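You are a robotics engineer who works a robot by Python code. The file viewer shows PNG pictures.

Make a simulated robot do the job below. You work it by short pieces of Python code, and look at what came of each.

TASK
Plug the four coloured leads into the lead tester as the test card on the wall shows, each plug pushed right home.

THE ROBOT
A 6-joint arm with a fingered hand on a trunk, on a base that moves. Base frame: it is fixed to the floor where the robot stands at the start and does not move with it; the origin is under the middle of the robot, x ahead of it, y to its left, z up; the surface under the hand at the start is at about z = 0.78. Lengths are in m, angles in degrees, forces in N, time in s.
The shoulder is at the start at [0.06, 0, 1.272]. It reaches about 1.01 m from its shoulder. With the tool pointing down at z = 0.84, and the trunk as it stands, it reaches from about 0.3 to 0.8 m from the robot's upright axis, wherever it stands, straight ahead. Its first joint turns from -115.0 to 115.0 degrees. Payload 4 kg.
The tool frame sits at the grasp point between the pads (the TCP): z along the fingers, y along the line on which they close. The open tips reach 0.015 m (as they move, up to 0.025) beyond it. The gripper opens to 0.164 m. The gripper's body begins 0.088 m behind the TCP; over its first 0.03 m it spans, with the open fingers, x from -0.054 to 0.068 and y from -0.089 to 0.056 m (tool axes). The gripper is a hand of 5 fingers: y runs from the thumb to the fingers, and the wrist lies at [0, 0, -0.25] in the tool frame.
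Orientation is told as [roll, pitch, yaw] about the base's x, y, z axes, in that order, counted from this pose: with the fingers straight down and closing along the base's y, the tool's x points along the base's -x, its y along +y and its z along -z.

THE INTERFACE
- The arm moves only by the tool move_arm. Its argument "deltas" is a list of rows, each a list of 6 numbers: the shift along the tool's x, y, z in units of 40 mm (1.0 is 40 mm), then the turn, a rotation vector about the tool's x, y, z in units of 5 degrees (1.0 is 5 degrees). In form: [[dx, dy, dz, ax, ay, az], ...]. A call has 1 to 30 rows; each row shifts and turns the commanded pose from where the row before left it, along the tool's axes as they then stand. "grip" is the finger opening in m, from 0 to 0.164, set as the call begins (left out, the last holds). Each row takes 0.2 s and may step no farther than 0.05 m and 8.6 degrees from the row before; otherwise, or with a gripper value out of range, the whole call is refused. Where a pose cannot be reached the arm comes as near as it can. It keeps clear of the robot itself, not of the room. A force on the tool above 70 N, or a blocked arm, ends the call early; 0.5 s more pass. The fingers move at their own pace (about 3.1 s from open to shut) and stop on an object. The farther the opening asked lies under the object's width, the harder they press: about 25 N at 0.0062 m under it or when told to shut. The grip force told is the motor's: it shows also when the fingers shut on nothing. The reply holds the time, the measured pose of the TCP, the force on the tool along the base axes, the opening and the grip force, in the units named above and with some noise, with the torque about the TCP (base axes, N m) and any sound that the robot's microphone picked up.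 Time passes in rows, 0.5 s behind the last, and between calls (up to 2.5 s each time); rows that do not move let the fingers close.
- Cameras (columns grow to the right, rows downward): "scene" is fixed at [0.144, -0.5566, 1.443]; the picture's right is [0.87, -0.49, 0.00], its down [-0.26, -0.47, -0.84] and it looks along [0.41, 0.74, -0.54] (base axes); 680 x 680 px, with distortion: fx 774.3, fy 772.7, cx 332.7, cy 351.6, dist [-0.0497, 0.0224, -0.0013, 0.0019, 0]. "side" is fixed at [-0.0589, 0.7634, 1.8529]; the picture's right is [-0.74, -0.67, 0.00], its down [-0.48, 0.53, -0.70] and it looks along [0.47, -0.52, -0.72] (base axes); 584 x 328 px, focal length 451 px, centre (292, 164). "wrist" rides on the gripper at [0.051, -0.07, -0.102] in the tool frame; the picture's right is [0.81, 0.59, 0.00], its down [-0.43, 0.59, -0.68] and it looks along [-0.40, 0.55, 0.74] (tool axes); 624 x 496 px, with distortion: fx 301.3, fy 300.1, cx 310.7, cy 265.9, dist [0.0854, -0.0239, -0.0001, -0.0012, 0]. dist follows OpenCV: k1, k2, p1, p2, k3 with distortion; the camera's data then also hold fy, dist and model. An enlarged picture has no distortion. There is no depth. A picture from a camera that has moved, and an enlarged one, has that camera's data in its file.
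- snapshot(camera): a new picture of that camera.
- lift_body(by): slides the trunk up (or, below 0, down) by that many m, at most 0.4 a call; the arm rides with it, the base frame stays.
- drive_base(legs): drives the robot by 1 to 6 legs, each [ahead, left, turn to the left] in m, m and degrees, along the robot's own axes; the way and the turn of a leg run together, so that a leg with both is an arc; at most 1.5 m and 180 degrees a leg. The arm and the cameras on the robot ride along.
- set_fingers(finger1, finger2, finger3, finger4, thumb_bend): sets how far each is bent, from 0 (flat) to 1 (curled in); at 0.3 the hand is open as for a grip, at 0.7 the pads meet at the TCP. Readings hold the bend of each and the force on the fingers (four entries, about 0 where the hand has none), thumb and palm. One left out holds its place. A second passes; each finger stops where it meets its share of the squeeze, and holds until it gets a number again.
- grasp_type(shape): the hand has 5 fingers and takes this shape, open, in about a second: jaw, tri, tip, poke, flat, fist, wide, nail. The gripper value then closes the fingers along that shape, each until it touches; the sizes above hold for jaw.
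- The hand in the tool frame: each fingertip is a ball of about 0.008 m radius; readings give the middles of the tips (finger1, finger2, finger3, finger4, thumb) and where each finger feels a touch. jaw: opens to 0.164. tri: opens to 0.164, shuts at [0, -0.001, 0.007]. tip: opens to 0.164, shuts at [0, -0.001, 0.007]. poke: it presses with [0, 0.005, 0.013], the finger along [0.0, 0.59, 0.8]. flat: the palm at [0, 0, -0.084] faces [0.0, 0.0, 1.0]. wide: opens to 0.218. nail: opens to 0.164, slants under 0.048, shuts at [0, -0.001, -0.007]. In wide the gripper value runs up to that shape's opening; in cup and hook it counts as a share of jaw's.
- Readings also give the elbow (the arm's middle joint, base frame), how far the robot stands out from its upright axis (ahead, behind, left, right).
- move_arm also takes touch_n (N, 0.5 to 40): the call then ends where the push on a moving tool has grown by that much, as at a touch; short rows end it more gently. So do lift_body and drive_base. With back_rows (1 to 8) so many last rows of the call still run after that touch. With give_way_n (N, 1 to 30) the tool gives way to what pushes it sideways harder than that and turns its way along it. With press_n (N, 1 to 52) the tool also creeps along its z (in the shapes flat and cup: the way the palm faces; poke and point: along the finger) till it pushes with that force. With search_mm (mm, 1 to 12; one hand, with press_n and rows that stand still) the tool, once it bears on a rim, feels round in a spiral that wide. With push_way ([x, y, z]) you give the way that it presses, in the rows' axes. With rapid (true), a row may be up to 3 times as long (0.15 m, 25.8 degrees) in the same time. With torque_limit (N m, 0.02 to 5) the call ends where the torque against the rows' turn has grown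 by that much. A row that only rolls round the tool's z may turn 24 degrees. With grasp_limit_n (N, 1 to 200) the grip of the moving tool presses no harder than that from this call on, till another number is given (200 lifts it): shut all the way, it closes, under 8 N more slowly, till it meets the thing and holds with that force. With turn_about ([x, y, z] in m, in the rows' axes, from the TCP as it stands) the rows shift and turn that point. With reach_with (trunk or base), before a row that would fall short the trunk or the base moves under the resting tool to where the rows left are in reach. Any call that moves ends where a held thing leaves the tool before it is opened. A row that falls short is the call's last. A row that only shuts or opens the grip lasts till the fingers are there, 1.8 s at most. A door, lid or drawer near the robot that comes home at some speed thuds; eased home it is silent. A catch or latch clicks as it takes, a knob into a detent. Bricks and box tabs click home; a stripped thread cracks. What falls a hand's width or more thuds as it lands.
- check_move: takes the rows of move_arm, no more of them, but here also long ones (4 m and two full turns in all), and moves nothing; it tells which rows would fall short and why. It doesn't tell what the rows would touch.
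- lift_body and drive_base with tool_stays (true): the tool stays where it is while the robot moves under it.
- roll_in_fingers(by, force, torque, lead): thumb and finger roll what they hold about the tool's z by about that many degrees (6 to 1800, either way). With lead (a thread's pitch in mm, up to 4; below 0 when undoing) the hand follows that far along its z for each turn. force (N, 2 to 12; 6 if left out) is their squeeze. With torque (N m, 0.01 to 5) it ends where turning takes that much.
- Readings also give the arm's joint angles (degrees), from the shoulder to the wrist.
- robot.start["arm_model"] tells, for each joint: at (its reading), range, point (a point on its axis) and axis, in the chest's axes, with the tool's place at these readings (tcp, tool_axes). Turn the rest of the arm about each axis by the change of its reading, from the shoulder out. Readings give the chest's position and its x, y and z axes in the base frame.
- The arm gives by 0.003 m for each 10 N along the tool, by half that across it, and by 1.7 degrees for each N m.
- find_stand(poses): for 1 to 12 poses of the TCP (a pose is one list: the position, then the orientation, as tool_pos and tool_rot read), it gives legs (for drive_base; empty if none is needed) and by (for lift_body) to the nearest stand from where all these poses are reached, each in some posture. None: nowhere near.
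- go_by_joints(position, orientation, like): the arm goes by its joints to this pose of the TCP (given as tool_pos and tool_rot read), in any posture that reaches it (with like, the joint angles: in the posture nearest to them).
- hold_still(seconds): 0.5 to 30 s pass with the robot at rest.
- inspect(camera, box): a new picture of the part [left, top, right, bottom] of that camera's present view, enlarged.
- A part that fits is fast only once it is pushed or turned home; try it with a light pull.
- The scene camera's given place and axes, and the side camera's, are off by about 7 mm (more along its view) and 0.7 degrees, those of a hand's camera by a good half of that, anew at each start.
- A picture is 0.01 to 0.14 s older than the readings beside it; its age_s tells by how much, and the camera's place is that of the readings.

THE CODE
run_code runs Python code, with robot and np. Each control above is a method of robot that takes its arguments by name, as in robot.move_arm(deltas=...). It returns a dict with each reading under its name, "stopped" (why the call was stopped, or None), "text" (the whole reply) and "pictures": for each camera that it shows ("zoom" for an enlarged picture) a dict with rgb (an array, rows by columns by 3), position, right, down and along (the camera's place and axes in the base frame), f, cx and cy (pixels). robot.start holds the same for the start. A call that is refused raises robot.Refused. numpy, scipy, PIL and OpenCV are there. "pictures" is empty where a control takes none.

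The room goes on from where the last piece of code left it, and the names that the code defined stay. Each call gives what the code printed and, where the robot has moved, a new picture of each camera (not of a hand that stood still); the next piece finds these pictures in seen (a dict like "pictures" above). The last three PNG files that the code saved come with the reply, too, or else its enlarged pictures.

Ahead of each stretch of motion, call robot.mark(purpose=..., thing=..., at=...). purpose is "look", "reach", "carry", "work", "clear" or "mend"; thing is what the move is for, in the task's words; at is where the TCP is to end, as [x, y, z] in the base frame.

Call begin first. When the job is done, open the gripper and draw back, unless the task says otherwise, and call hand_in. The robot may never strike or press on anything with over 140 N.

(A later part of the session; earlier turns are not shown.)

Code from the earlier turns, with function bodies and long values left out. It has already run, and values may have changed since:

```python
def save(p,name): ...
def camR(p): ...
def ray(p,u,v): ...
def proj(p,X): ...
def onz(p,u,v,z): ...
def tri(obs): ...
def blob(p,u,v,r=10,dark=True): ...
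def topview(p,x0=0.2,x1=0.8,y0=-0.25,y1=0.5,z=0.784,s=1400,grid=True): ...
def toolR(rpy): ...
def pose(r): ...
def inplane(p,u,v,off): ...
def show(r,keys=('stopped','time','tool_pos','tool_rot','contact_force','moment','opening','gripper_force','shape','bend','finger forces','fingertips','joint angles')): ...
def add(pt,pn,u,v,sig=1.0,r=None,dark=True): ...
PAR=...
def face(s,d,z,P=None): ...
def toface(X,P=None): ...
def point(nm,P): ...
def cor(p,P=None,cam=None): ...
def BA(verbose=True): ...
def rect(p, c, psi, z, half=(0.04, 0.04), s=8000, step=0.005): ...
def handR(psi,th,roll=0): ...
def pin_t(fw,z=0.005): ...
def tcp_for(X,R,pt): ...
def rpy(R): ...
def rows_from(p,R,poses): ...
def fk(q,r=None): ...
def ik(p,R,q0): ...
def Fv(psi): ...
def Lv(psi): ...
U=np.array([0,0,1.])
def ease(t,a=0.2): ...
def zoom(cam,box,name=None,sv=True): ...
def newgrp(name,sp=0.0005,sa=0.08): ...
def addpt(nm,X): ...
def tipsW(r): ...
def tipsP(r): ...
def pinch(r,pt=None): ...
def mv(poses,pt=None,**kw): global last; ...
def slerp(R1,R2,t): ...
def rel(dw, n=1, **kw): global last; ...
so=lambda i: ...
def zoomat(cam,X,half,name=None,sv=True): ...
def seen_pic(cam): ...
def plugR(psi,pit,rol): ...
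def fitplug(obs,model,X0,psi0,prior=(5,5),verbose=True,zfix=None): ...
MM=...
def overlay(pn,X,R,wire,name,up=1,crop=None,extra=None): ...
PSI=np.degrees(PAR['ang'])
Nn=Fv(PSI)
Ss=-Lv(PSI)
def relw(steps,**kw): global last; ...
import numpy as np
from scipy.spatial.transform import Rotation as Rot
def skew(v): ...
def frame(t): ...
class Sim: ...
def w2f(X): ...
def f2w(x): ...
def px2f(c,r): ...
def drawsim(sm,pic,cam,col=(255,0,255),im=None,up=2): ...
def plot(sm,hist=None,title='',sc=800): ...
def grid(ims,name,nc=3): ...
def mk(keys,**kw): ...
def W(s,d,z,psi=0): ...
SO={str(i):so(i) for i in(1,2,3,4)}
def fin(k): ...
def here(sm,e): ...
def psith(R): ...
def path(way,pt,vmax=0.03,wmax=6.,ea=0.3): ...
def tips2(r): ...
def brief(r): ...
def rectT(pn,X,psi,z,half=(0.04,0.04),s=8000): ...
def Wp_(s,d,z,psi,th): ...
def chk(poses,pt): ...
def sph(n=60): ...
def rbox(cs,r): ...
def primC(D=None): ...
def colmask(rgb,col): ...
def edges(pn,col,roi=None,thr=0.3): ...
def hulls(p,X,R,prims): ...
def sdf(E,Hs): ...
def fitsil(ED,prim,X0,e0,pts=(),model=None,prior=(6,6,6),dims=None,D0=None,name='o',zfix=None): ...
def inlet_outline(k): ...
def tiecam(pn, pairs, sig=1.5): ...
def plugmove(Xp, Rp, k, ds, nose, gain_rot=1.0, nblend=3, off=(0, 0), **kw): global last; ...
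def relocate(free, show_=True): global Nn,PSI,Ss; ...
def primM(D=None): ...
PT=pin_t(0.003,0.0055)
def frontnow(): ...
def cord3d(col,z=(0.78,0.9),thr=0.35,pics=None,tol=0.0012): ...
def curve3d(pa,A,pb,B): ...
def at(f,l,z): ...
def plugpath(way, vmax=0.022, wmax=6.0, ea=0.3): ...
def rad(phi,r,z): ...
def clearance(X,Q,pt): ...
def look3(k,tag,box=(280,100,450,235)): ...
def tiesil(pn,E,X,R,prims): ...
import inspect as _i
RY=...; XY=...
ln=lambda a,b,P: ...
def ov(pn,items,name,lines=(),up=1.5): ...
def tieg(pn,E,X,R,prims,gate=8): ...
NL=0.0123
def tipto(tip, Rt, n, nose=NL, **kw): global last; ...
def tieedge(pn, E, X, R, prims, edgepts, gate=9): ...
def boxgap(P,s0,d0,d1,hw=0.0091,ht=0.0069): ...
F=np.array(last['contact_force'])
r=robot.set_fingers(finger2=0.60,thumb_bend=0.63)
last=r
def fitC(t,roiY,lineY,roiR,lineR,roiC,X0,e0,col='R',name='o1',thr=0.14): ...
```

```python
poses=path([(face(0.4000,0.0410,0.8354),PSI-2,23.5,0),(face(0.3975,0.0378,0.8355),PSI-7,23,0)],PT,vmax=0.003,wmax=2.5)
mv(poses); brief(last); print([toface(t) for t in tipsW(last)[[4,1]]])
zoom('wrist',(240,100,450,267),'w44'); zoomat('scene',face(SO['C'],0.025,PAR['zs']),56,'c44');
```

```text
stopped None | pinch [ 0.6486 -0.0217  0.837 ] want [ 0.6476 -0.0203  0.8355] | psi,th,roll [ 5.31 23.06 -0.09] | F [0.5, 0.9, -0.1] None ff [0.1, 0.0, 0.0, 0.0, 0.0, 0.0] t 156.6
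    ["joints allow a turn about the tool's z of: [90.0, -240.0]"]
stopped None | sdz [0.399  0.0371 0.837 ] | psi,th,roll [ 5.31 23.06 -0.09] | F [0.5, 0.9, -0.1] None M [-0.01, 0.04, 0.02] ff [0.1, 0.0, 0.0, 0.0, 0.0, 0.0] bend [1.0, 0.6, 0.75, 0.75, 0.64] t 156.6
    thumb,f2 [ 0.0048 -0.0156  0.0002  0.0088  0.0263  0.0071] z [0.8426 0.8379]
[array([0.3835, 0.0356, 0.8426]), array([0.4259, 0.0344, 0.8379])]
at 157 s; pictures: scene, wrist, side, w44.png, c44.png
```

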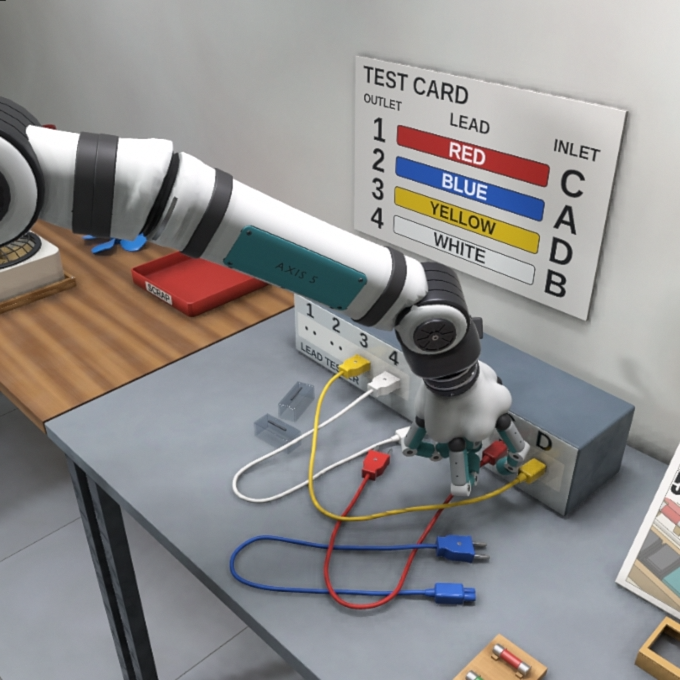

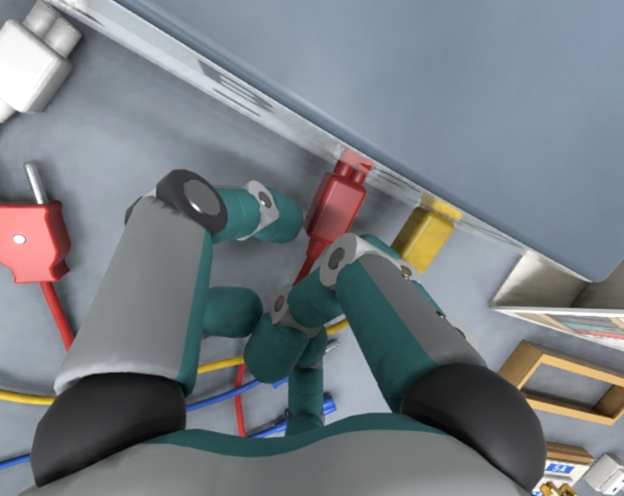

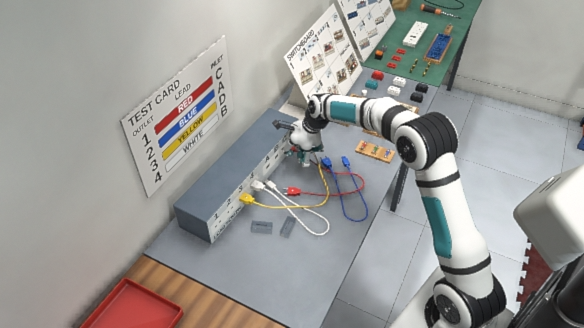

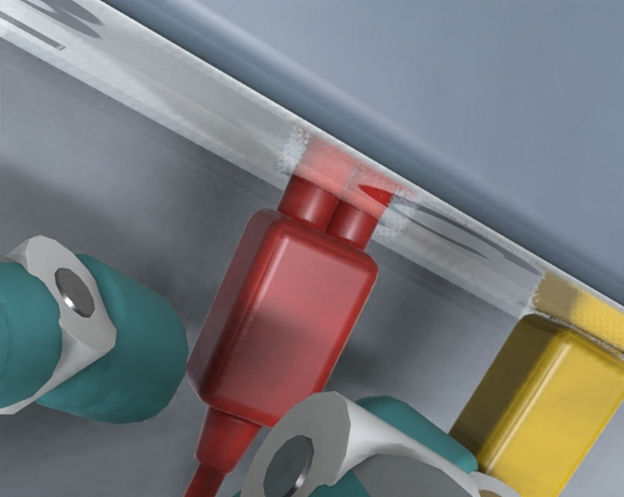

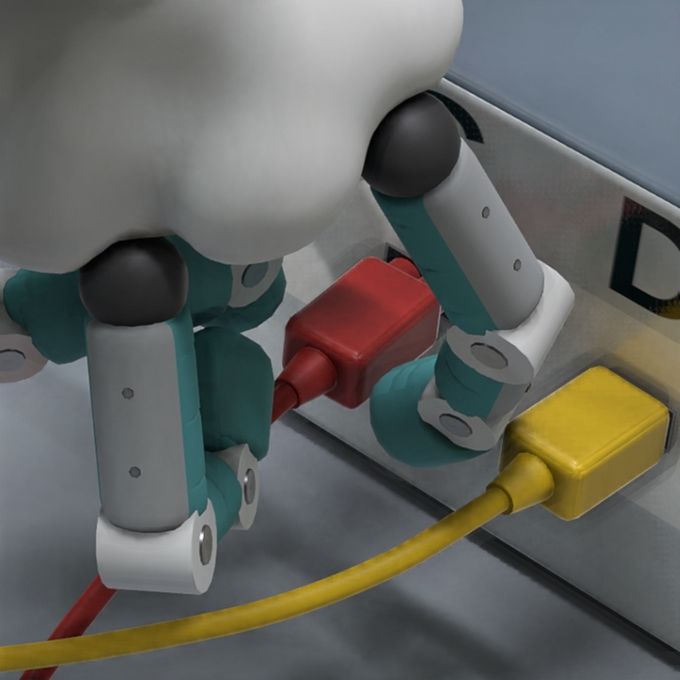

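```python
relw([-0.0018*U-0.0003*Nn,-0.0017*U-0.0003*Nn]); T=tipsW(last); print([toface(t) for t in T[[4,1]]])
if 0.8368<T[4,2]<0.8402 and T[1,2]>0.8322:
    r=robot.set_fingers(finger2=0.8,thumb_bend=0.8); last=r; brief(r); print([toface(t) for t in tipsW(last)[[4,1]]])
zoom('wrist',(240,100,450,267),'w45'); zoomat('scene',face(SO['C'],0.025,PAR['zs']),56,'c45');
```

```text
stopped None | sdz [0.3986 0.0381 0.8332] | psi,th,roll [ 5.31 23.06 -0.09] | F [-0.7, -0.8, -0.3] None M [0.03, -0.02, -0.02] ff [0.0, 0.0, 0.0, 0.1, 0.0, 0.0] bend [1.0, 0.6, 0.75, 0.75, 0.64] t 157.3
    thumb,f2 [ 0.0051 -0.0164  0.0016  0.0088  0.0263  0.0071] z [0.8376 0.8341]
[array([0.3824, 0.0357, 0.8376]), array([0.4255, 0.0353, 0.8341])]
stopped None | sdz [0.394 0.037 0.833] | psi,th,roll [ 5.41 23.06 -0.09] | F [-1.7, 7.3, 1.2] [-0.49, 2.71, 0.35] M [-0.01, -0.06, 0.0] ff [0.0, 10.2, 0.0, 0.1, 17.5, 0.0] bend [1.0, 0.61, 0.75, 0.75, 0.73] t 158.5
    ['touch: [-, [0.0146, 0.017, 0.0077], -, -, [0.0051, -0.0003, 0.0085]]']
    thumb,f2 [-0.      0.0001  0.0021  0.0065  0.0252  0.0074] z [0.835  0.8327]
[array([0.3936, 0.0411, 0.835 ]), array([0.4195, 0.036 , 0.8327])]
at 159 s; pictures: scene, wrist, side, w45.png, c45.png
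```

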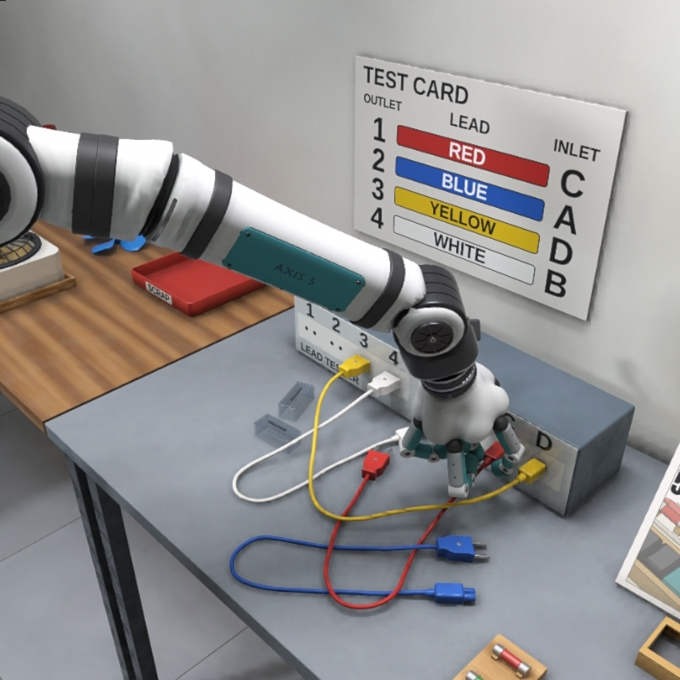

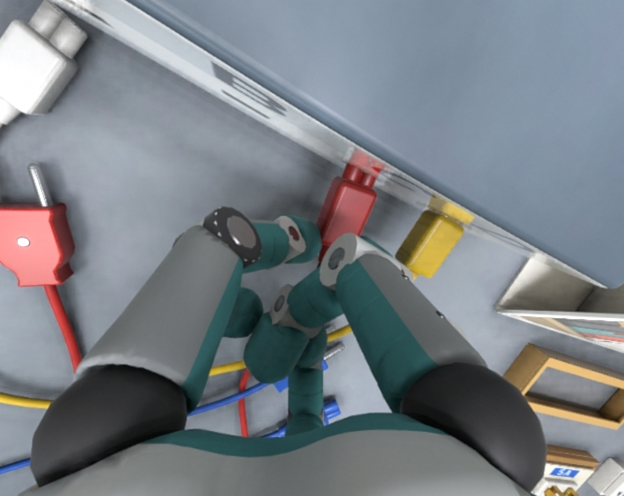

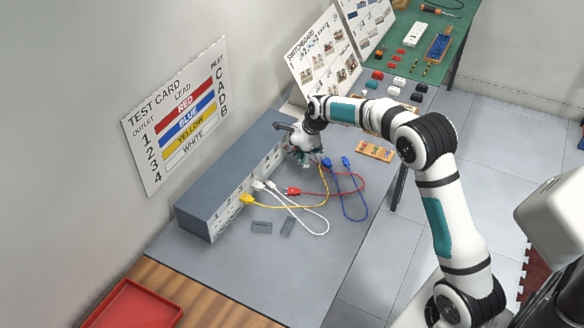

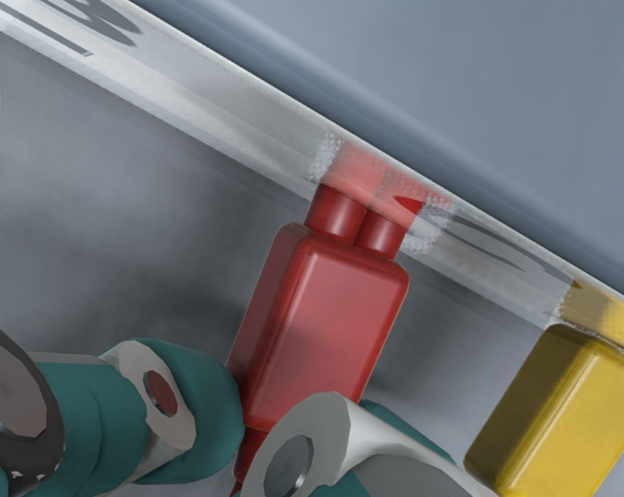

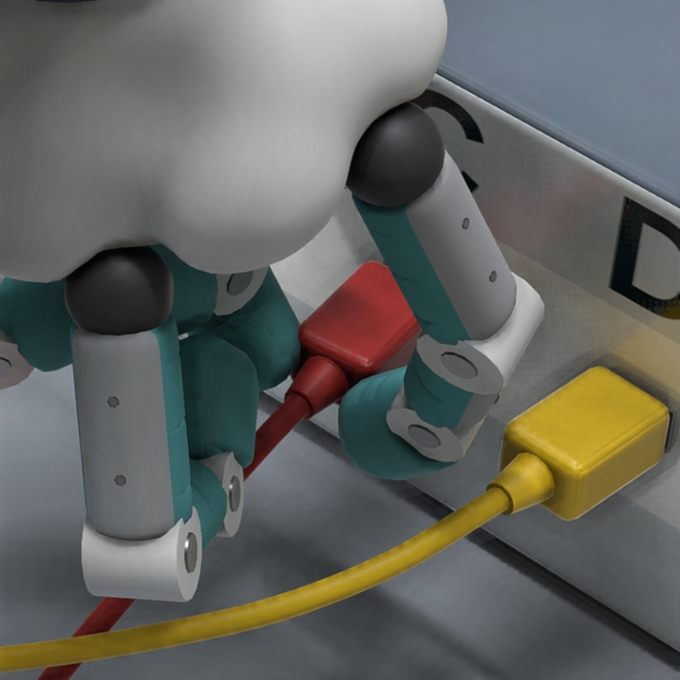

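```python
Xp,Rp=fitC('45',(460,320,624,497),((555,322),(624,355)),(220,215,420,440),((320,182),(405,225)),(285,255,422,425),face(0.4025,0.006,0.836),[PSI+7,2,0])
```

```text
tie [-0.45  0.78 -0.07] [ 0.06  0.03 -0.01] 0.8692276188679213
front sdz [0.4025 0.0066 0.8371] psi-PSI,pitch,roll [7.28 3.16 3.02]  {'w45': (163, 0.65), 'c45': (66, 0.79)}
tip [ 0.401  -0.0055  0.8377] back [0.4063 0.036  0.8354]
tips in plug frame [array([-0.0331,  0.0132, -0.001 ]), array([-0.0314, -0.0132, -0.0019])]
at 159 s; pictures: o1.png
```

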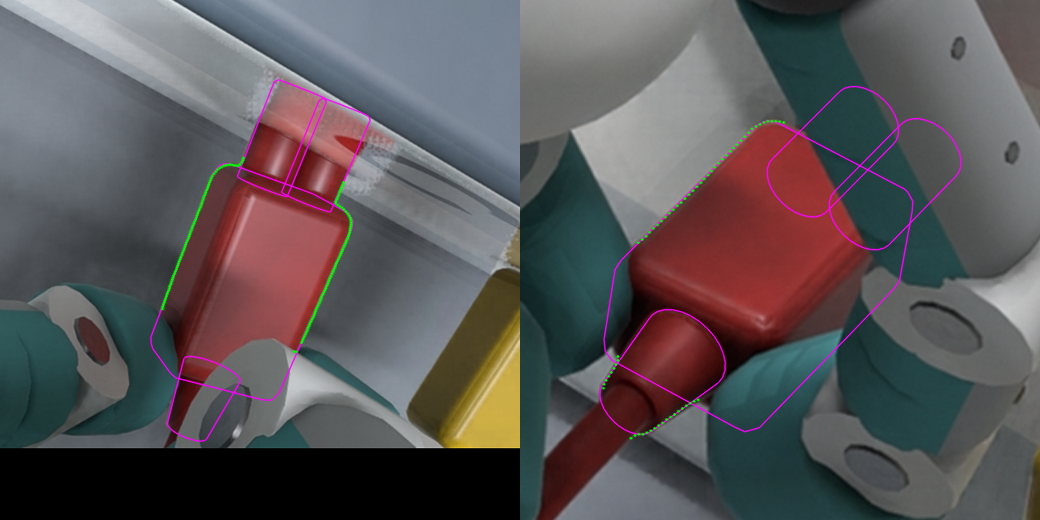

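```python
robot.mark(purpose='work',thing="press the red lead's connector home in inlet C",at=[float(v) for v in pose(last)[0]+0.012*Nn-0.005*Ss])
p,R=pose(last); T=tipsW(last); C0=(T[4]+T[1])/2; poses=[]
for t in (0.3,0.65,1.0):
    dR=Rot.from_rotvec(U*np.radians(-4*t)).as_matrix(); poses.append((C0+t*(-0.0075*Ss+0.0012*U+0.0005*Nn)+dR@(p-C0),dR@R))
r=robot.move_arm(deltas=rows_from(p,R,poses)); last=r; brief(r)
F=np.array(last['contact_force']); print('F along s,n,z',F@Ss,F@Nn,F[2]); print([toface(t) for t in tipsW(last)[[4,1]]])
zoom('wrist',(240,100,450,267),'w46'); zoomat('scene',face(SO['C'],0.025,PAR['zs']),56,'c46');
```

```text
stopped None | sdz [0.3905 0.0369 0.8353] | psi,th,roll [ 0.99 22.84  0.18] | F [-1.6, -1.3, -1.1] None M [-0.01, 0.0, -0.06] ff [0.0, 11.8, 0.1, 0.0, 9.4, 0.1] bend [1.0, 0.63, 0.75, 0.75, 0.81] t 159.6
    ['touch: [-, [0.0109, 0.0169, 0.0041], -, -, [0.0037, 0.0114, 0.0031]]']
    thumb,f2 [-0.0029  0.0074 -0.004   0.0032  0.0233  0.0063] z [0.8417 0.8346]
F along s,n,z 0.9326070246983388 -1.8385440265284139 -1.1
[array([0.396 , 0.0473, 0.8417]), array([0.4135, 0.0409, 0.8346])]
at 160 s; pictures: scene, wrist, side, w46.png, c46.png
```

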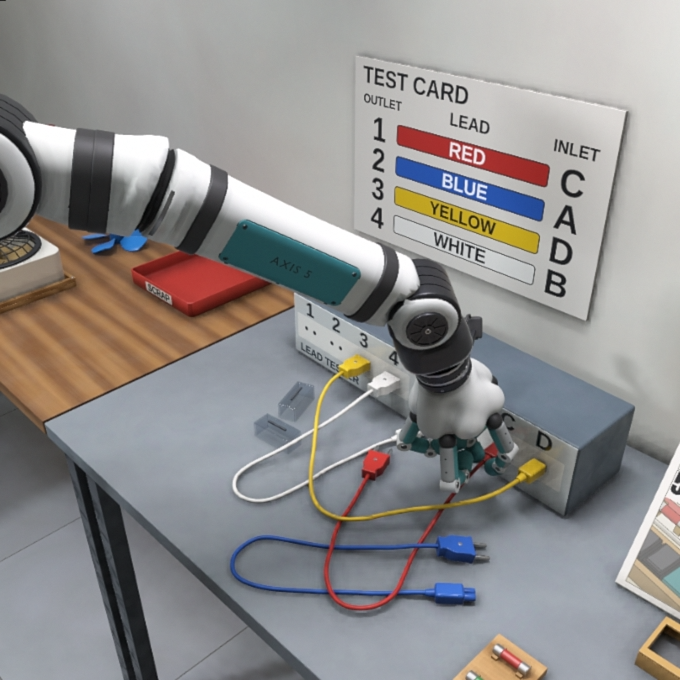

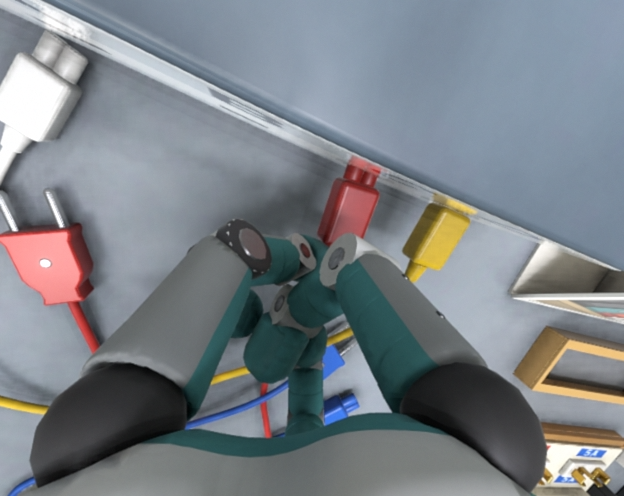

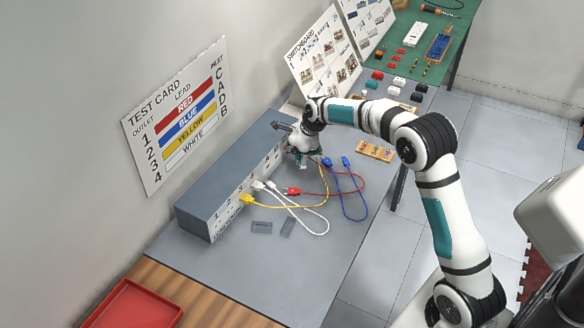

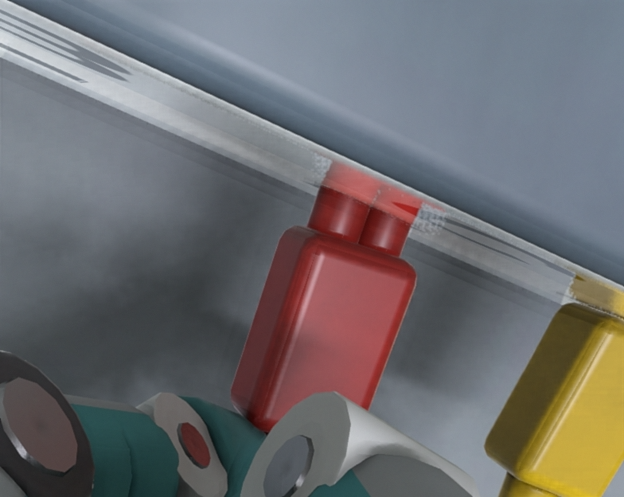

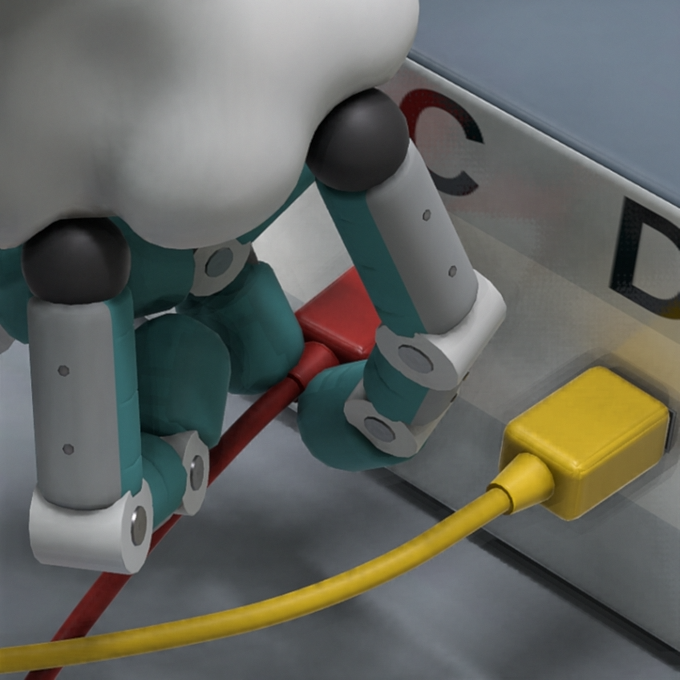

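```python
Xp,Rp=fitC('46',(480,300,624,475),((570,300),(624,318)),(220,215,425,440),((320,185),(410,222)),(292,262,378,345),face(0.402,0.0066,0.8365),[PSI+4,2,0])
```

```text
tie [ 0.66 -0.18 -0.02] [-0.01 -0.06  0.02] 0.6734953491822461
front sdz [0.4019 0.0065 0.8379] psi-PSI,pitch,roll [4.9  0.33 7.88]  {'w46': (194, 1.13), 'c46': (26, 0.39)}
tip [ 0.4008 -0.0058  0.838 ] back [0.4044 0.0359 0.8378]
tips in plug frame [array([-0.0402,  0.0098,  0.0027]), array([-0.0354, -0.009 , -0.0019])]
at 160 s; pictures: o1.png
```

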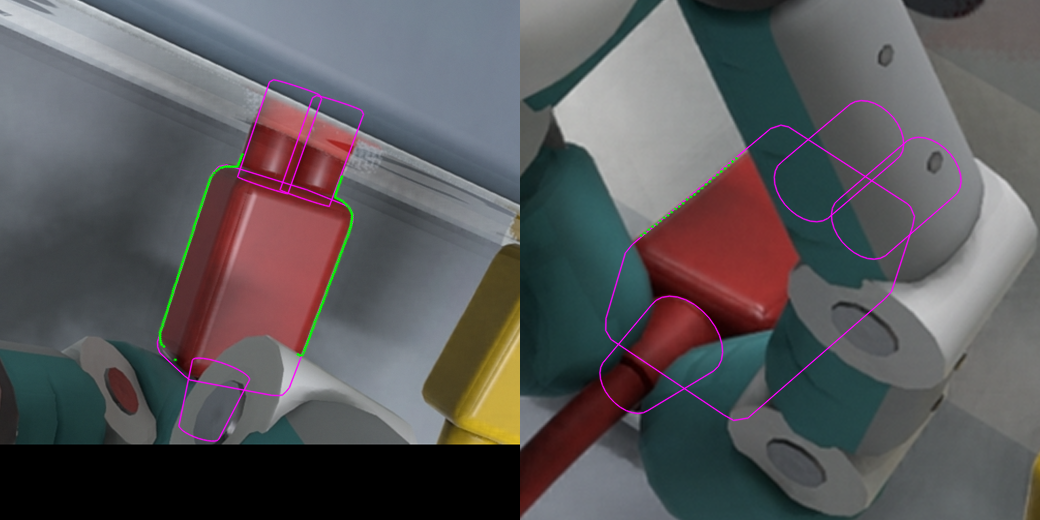

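```python
relw([-0.0012*Ss-0.0004*U+0.0005*Nn,-0.0010*Ss-0.0004*U+0.0012*Nn]+[0.0015*Nn]*7,touch_n=13)
F=np.array(last['contact_force']); print('F along s,n,z',F@Ss,F@Nn,F[2]); print([toface(t) for t in tipsW(last)[[4,1]]])
zoom('wrist',(240,100,450,267),'w47'); zoomat('scene',face(SO['C'],0.025,PAR['zs']),56,'c47');
```

```text
stopped stopped in row 9: the force on the tool changed by as much as was asked; the commanded pose now lies on the row's line, as far along as the tool got | sdz [0.3883 0.0315 0.832 ] | psi,th,roll [ 0.35 22.62  0.16] | F [-5.6, -1.7, 0.2] None M [-0.04, -0.02, -0.14] ff [0.0, 14.5, 0.0, 0.0, 10.0, 0.1] bend [1.0, 0.63, 0.75, 0.75, 0.82] t 161.9
    ['touch: [-, [0.0084, 0.0202, 0.0047], -, -, [0.004, 0.0112, 0.0006]]']
    thumb,f2 [-0.0033  0.0091 -0.0064 -0.0004  0.0242  0.0044] z [0.8405 0.8316]
F along s,n,z 0.4784611070378535 -5.832758778575719 0.2
[array([0.3951, 0.0436, 0.8405]), array([0.4112, 0.04  , 0.8316])]
at 162 s; pictures: scene, wrist, side, w47.png, c47.png
```

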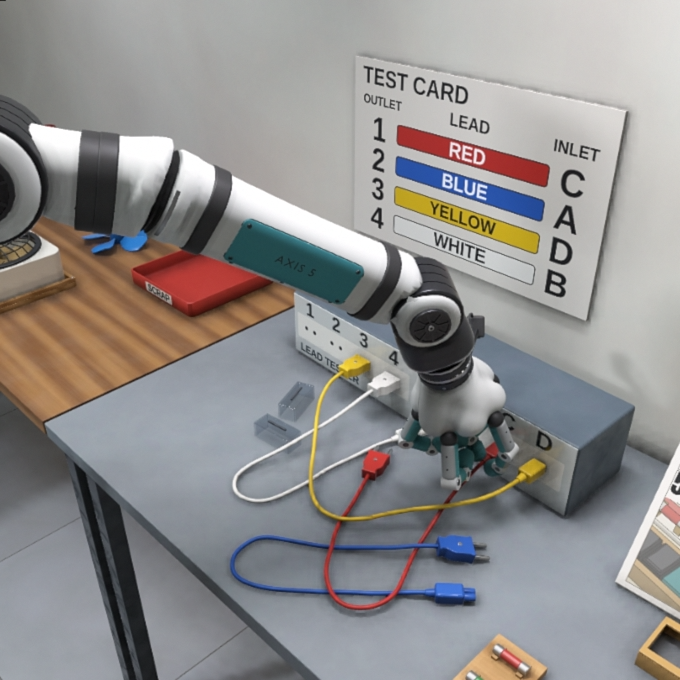

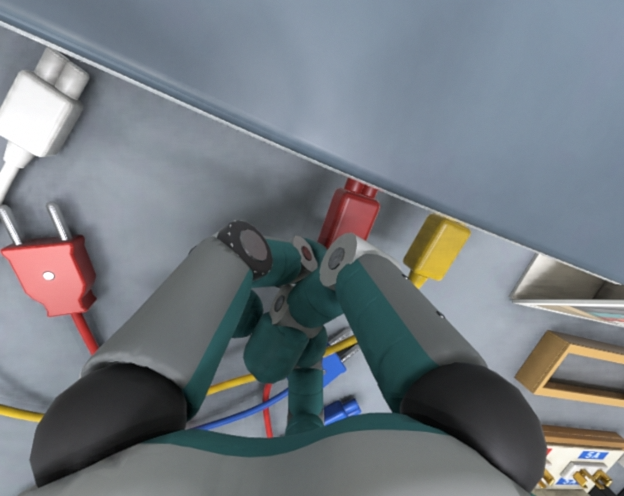

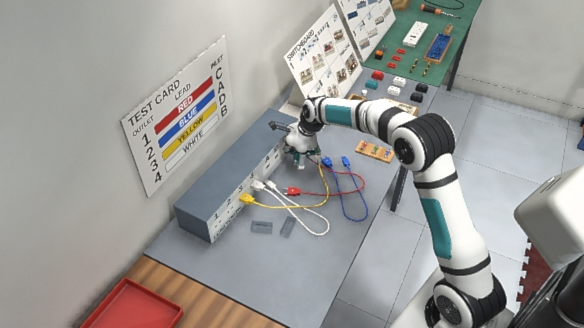

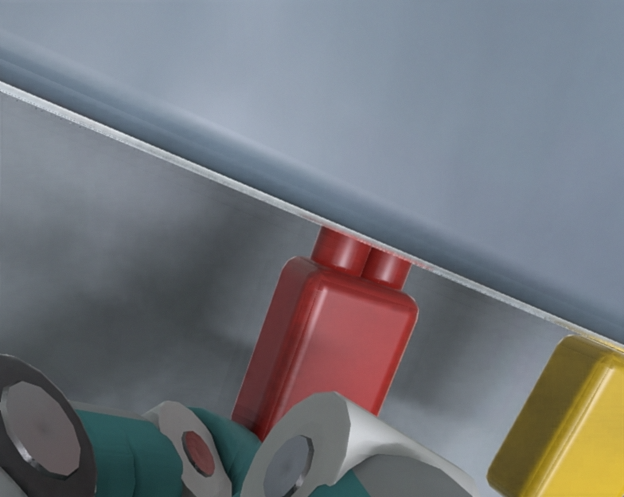

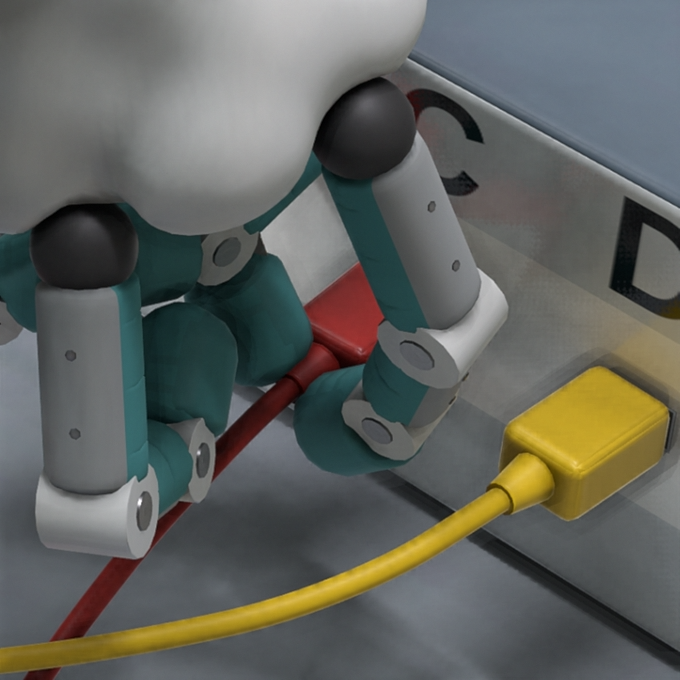

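```python
p,R=pose(last); T=tipsW(last); C0=(T[4]+T[1])/2; poses=[]
N=10
for i in range(1,N+1):
    t=i/N; dR=Rot.from_rotvec(Ss*np.radians(3.0*t)).as_matrix(); poses.append((C0+t*0.0140*Nn+min(1,2*t)*(0.0012*U-0.0008*Ss)+dR@(p-C0),dR@R))
clearance(poses[-1][0]-0.003*Nn,poses[-1][1],np.zeros(3))
r=robot.move_arm(deltas=rows_from(p,R,poses),touch_n=21); last=r; brief(r)
F=np.array(last['contact_force']); print('F along s,n,z',F@Ss,F@Nn,F[2]); print([toface(t) for t in tipsW(last)[[4,1]]])
zoom('wrist',(240,100,450,267),'w48'); zoomat('scene',face(SO['C'],0.025,PAR['zs']),56,'c48');
```

```text
f1pip      s 0.390 d 0.014 z 0.109  gap to tester 0.002
   f1base     s 0.388 d 0.025 z 0.158  gap to tester 0.044
   thpip      s 0.344 d 0.024 z 0.103  gap to tester 0.012
   thpip_open s 0.334 d 0.019 z 0.106  gap to tester 0.007
   thbase     s 0.340 d 0.043 z 0.145  gap to tester 0.045
   f2pip      s 0.438 d 0.041 z 0.105  gap to tester 0.029
   cam        s 0.339 d -0.004 z 0.185  gap to tester 0.061
   f3dip      s 0.403 d 0.073 z 0.063  gap to tester 0.064
   f3pip      s 0.412 d 0.105 z 0.075  gap to tester 0.093
   f4dip      s 0.352 d 0.063 z 0.064  gap to tester 0.053
   f4pip      s 0.332 d 0.088 z 0.076  gap to tester 0.076
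stopped None | sdz [0.3874 0.0238 0.8341] | psi,th,roll [ 0.33 25.5   0.79] | F [-18.5, -2.1, -1.2] None M [-0.04, 0.03, -0.3] ff [0.1, 18.0, 0.0, 0.0, 20.2, 0.0] bend [1.0, 0.63, 0.75, 0.75, 0.83] t 164.3
    ['touch: [-, [0.0068, 0.0223, 0.0042], -, -, [0.0043, 0.0097, -0.0012]]', 'heard: snap']
    thumb,f2 [-0.0035  0.0098 -0.0076 -0.0029  0.0248  0.0054] z [0.843  0.8313]
F along s,n,z -1.8560684236177856 -18.526062992628763 -1.2
[array([0.3947, 0.0371, 0.843 ]), array([0.4105, 0.0341, 0.8313])]
at 164 s; pictures: scene, wrist, side, w48.png, c48.png
```

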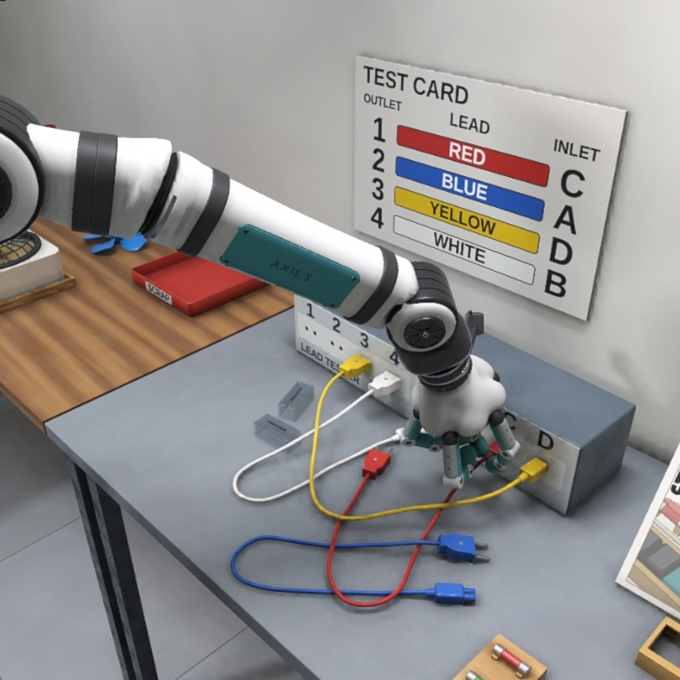

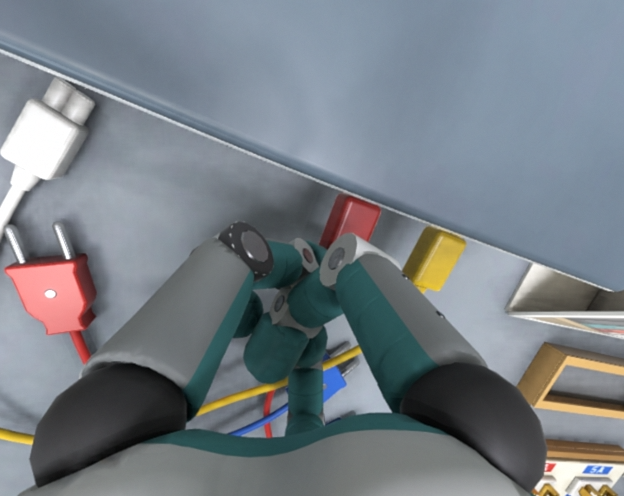

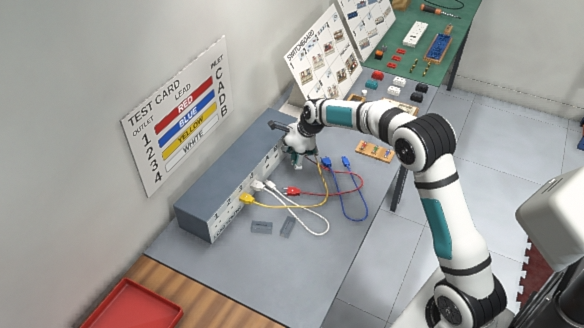

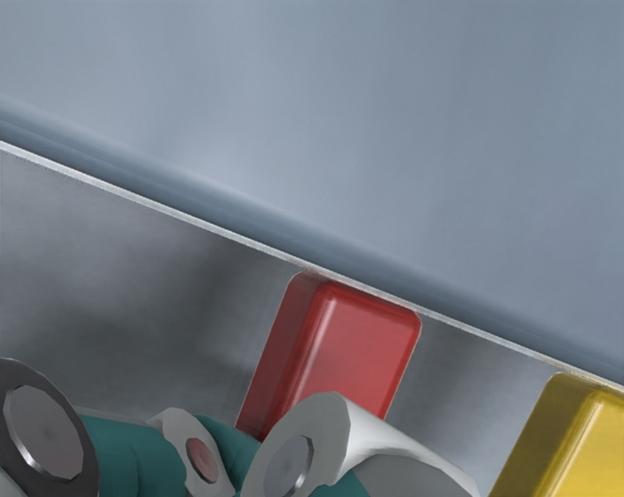

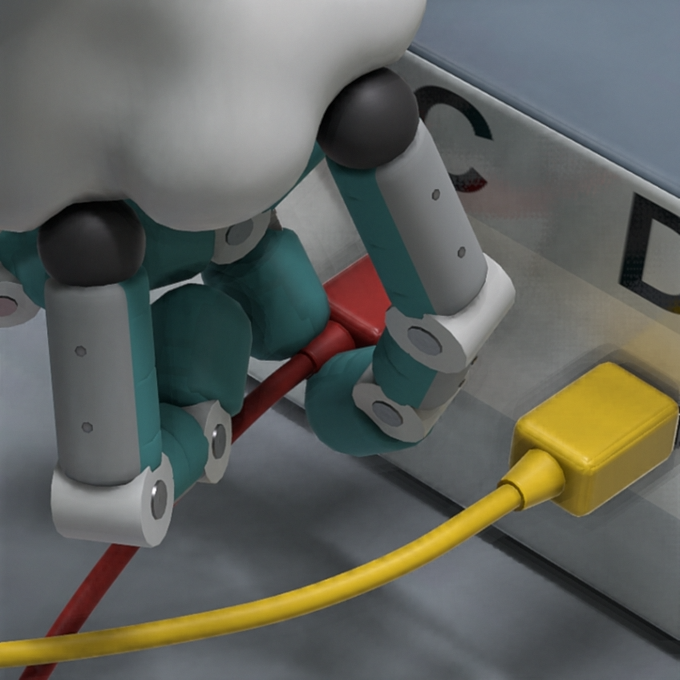

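```python
robot.mark(purpose='work',thing="light pull on the red lead's connector",at=[float(v) for v in pose(last)[0]-0.009*Nn])
relw([-0.0035*Nn]*3+[-0.003*Nn,-0.002*Nn]+[0*Nn]*2)
F=np.array(last['contact_force']); print('F along s,n,z',F@Ss,F@Nn,F[2],last.get('mean force')); print([toface(t) for t in tipsW(last)[[4,1]]])
relocate(['h0','h1','h2','h3','A','B'])
zoom('wrist',(240,100,450,267),'w49'); zoomat('scene',face(SO['C'],0.025,PAR['zs']),56,'c49');
```

```text
stopped None | sdz [0.3879 0.0308 0.8342] | psi,th,roll [ 1.16 25.97  0.91] | F [4.4, -0.8, -1.6] [4.3, -0.9, -2.27] M [0.02, 0.04, 0.02] ff [0.0, 10.5, 0.0, 0.0, 6.5, 0.0] bend [1.0, 0.63, 0.75, 0.75, 0.82] t 165.8
    ['touch: [-, [0.01, 0.017, 0.0052], -, -, [0.0046, 0.0121, 0.0018]]']
    thumb,f2 [-0.0028  0.0084 -0.0056  0.0031  0.0238  0.0062] z [0.8415 0.8332]
F along s,n,z 1.7115684794138504 4.131650195778554 -1.6 [4.3, -0.9, -2.27]
[array([0.3944, 0.0424, 0.8415]), array([0.4114, 0.035 , 0.8332])]
[('h0', 'si', 0.03), ('h1', 'si', 0.04), ('h2', 'si', 0.11), ('h3', 'si', 0.1), ('A', 'si', 0.2), ('B', 'si', 0.21)]
tester: ends moved from start (mm) [np.float64(2.8), np.float64(11.2)] turn 1.48
at 166 s; pictures: scene, wrist, side, w49.png, c49.png
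```

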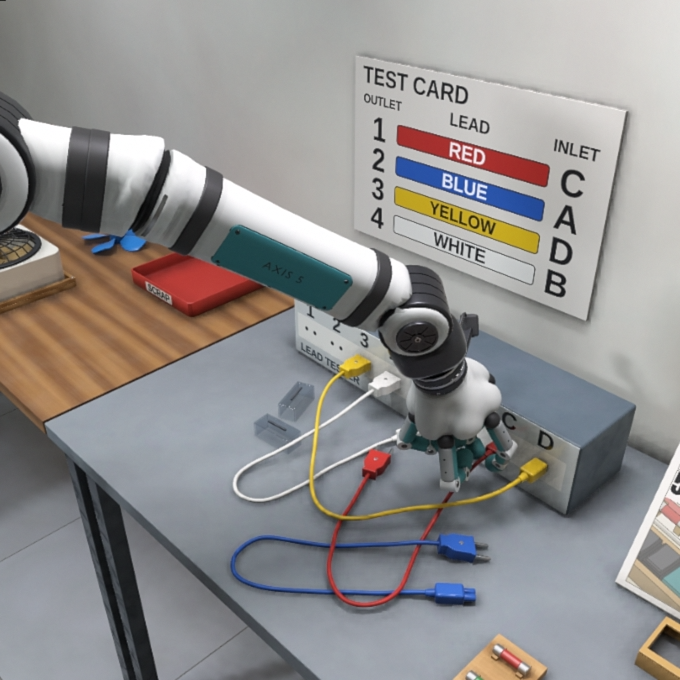

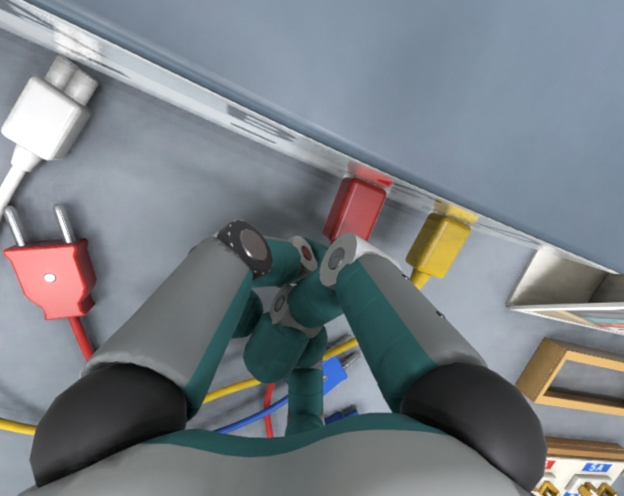

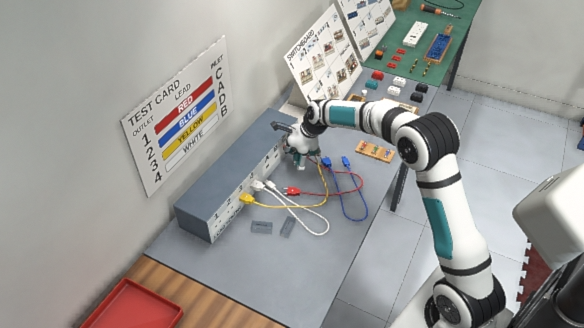

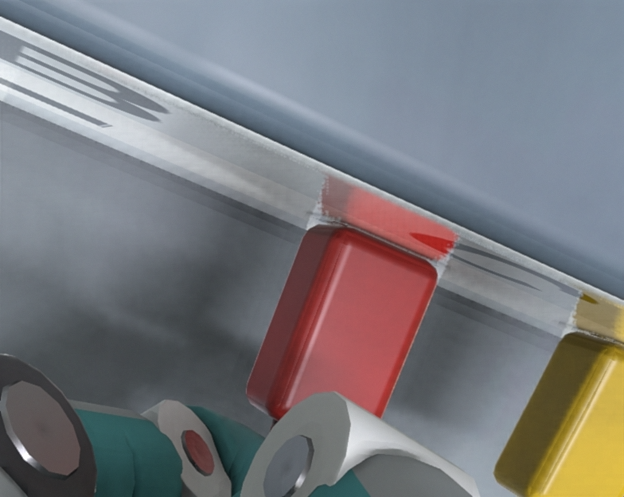

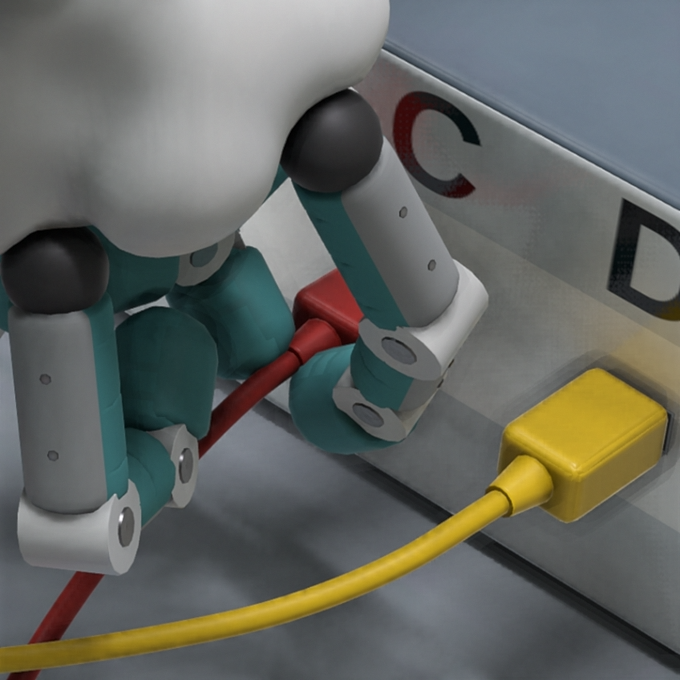

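```python
XY=face(0.4531,0.0004,PAR['zs']); RY=plugR(PSI-1.3,0.2,0)
Xg=face(0.278,0.085,0.789)
zoom('wrist',(0,170,200,329),'w50'); zoomat('scene',Xg,56,'c50'); zoomat('side',Xg,48,'s50');
```

```text
at 166 s; pictures: w50.png, c50.png, s50.png
```

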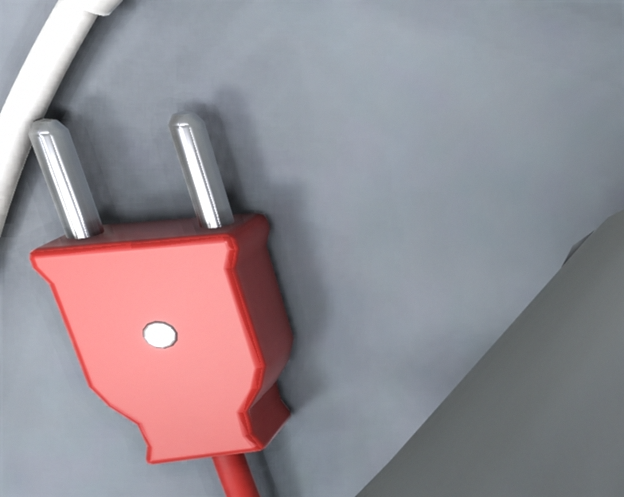

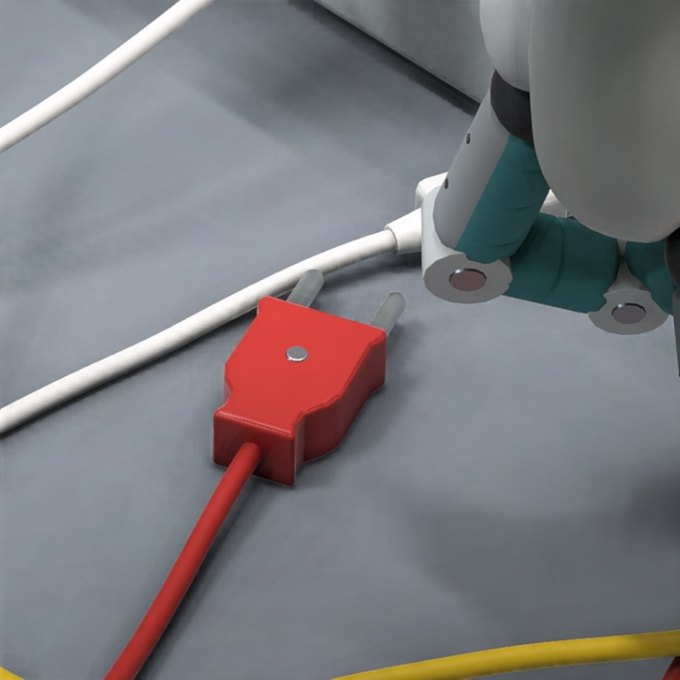

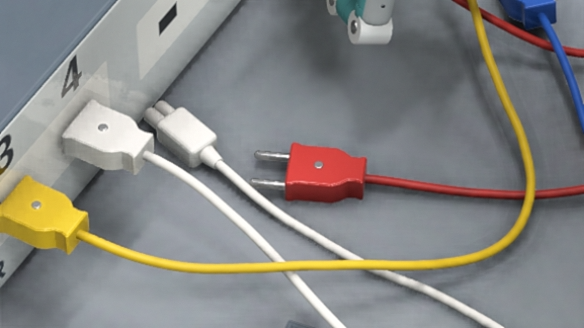

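```python
ED={'w50':edges('w50','R',roi=(25,205,300,468),thr=0.16),'c50':edges('c50','R',roi=(205,290,392,490),thr=0.2),'s50':edges('s50','R',roi=(280,135,368,208),thr=0.25)}
pts=[('sw','w50',160,335,1.5),('sw','c50',296,353,1),('sw','s50',319,165,1)]
Xg,Rg=fitplug([o[:4] for o in pts]+[('pL','s50',254,183),('pR','s50',258,155),('pL','c50',313,278),('pR','c50',394,300)],MM,Xg,PSI+30)
Xg,Rg,_=fitsil(ED,primM,Xg,np.array([np.degrees(np.arctan2(Rg[1,0],Rg[0,0])),0,0]),pts=pts,model=MM,prior=(6,2,2),name='o1')
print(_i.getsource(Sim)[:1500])
```

```text
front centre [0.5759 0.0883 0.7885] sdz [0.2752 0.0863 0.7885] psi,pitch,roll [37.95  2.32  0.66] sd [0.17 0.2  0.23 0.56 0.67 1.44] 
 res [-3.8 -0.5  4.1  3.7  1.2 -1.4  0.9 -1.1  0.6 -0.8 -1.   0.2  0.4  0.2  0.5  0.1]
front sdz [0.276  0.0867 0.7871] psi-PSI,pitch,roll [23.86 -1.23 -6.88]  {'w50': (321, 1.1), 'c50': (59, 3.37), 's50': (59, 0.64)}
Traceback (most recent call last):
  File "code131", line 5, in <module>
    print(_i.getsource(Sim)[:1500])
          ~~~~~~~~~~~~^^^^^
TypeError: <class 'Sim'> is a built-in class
at 166 s; pictures: o1.png
```

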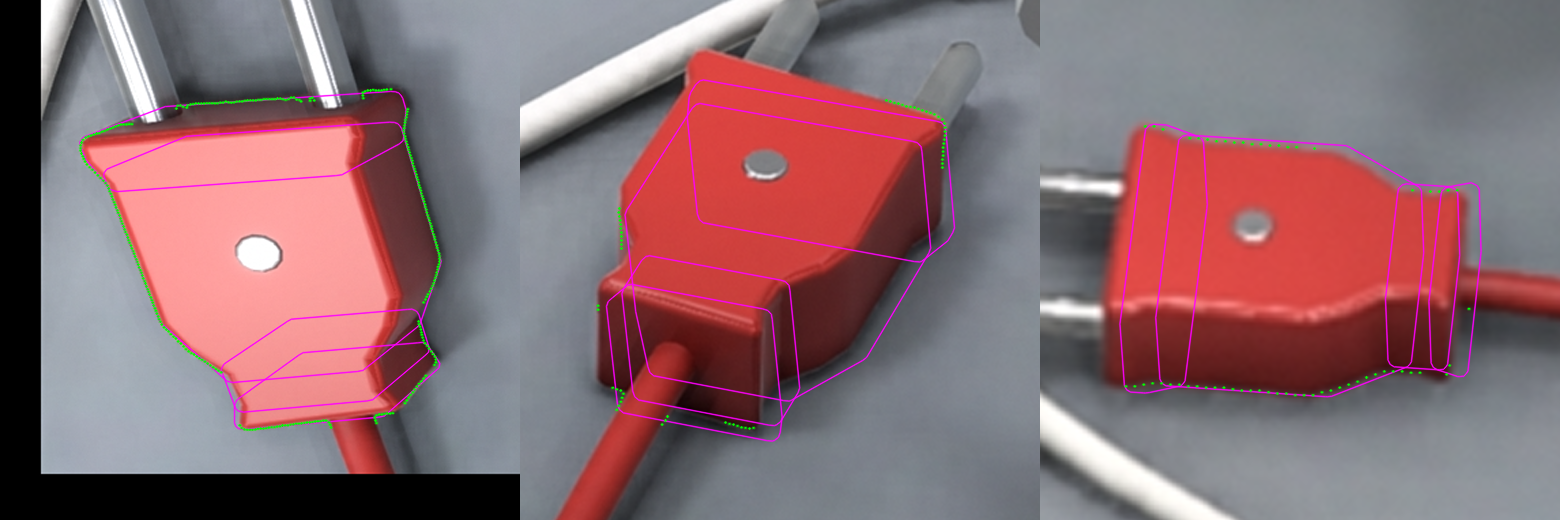

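```python
ED.pop('w50'); ED['c50']=edges('c50','R',roi=(205,290,392,490),thr=0.3)
Xg,Rg=fitplug([o[:4] for o in pts[1:]]+[('pL','s50',254,183),('pR','s50',258,155),('pL','c50',313,278),('pR','c50',394,300)],MM,Xg,PSI+25)
Xg,Rg,_=fitsil(ED,primM,Xg,np.array([np.degrees(np.arctan2(Rg[1,0],Rg[0,0])),0,0]),pts=pts[1:],model=MM,prior=(6,2,2),name='o1')
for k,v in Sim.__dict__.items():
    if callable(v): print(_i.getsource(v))
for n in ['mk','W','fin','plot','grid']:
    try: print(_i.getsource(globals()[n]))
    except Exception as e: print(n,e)
zoom('scene',(200,330,560,640),'c51'); zoom('side',(200,130,400,262),'s51');
```

```text
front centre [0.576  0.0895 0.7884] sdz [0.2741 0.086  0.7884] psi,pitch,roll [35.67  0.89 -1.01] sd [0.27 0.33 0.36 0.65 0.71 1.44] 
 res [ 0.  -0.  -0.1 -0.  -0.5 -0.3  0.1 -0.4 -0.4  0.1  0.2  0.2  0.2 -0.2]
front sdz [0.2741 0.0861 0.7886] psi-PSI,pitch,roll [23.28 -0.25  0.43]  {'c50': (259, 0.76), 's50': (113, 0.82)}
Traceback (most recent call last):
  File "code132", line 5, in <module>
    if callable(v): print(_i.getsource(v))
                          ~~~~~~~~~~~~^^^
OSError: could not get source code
at 166 s; pictures: o1.png
```

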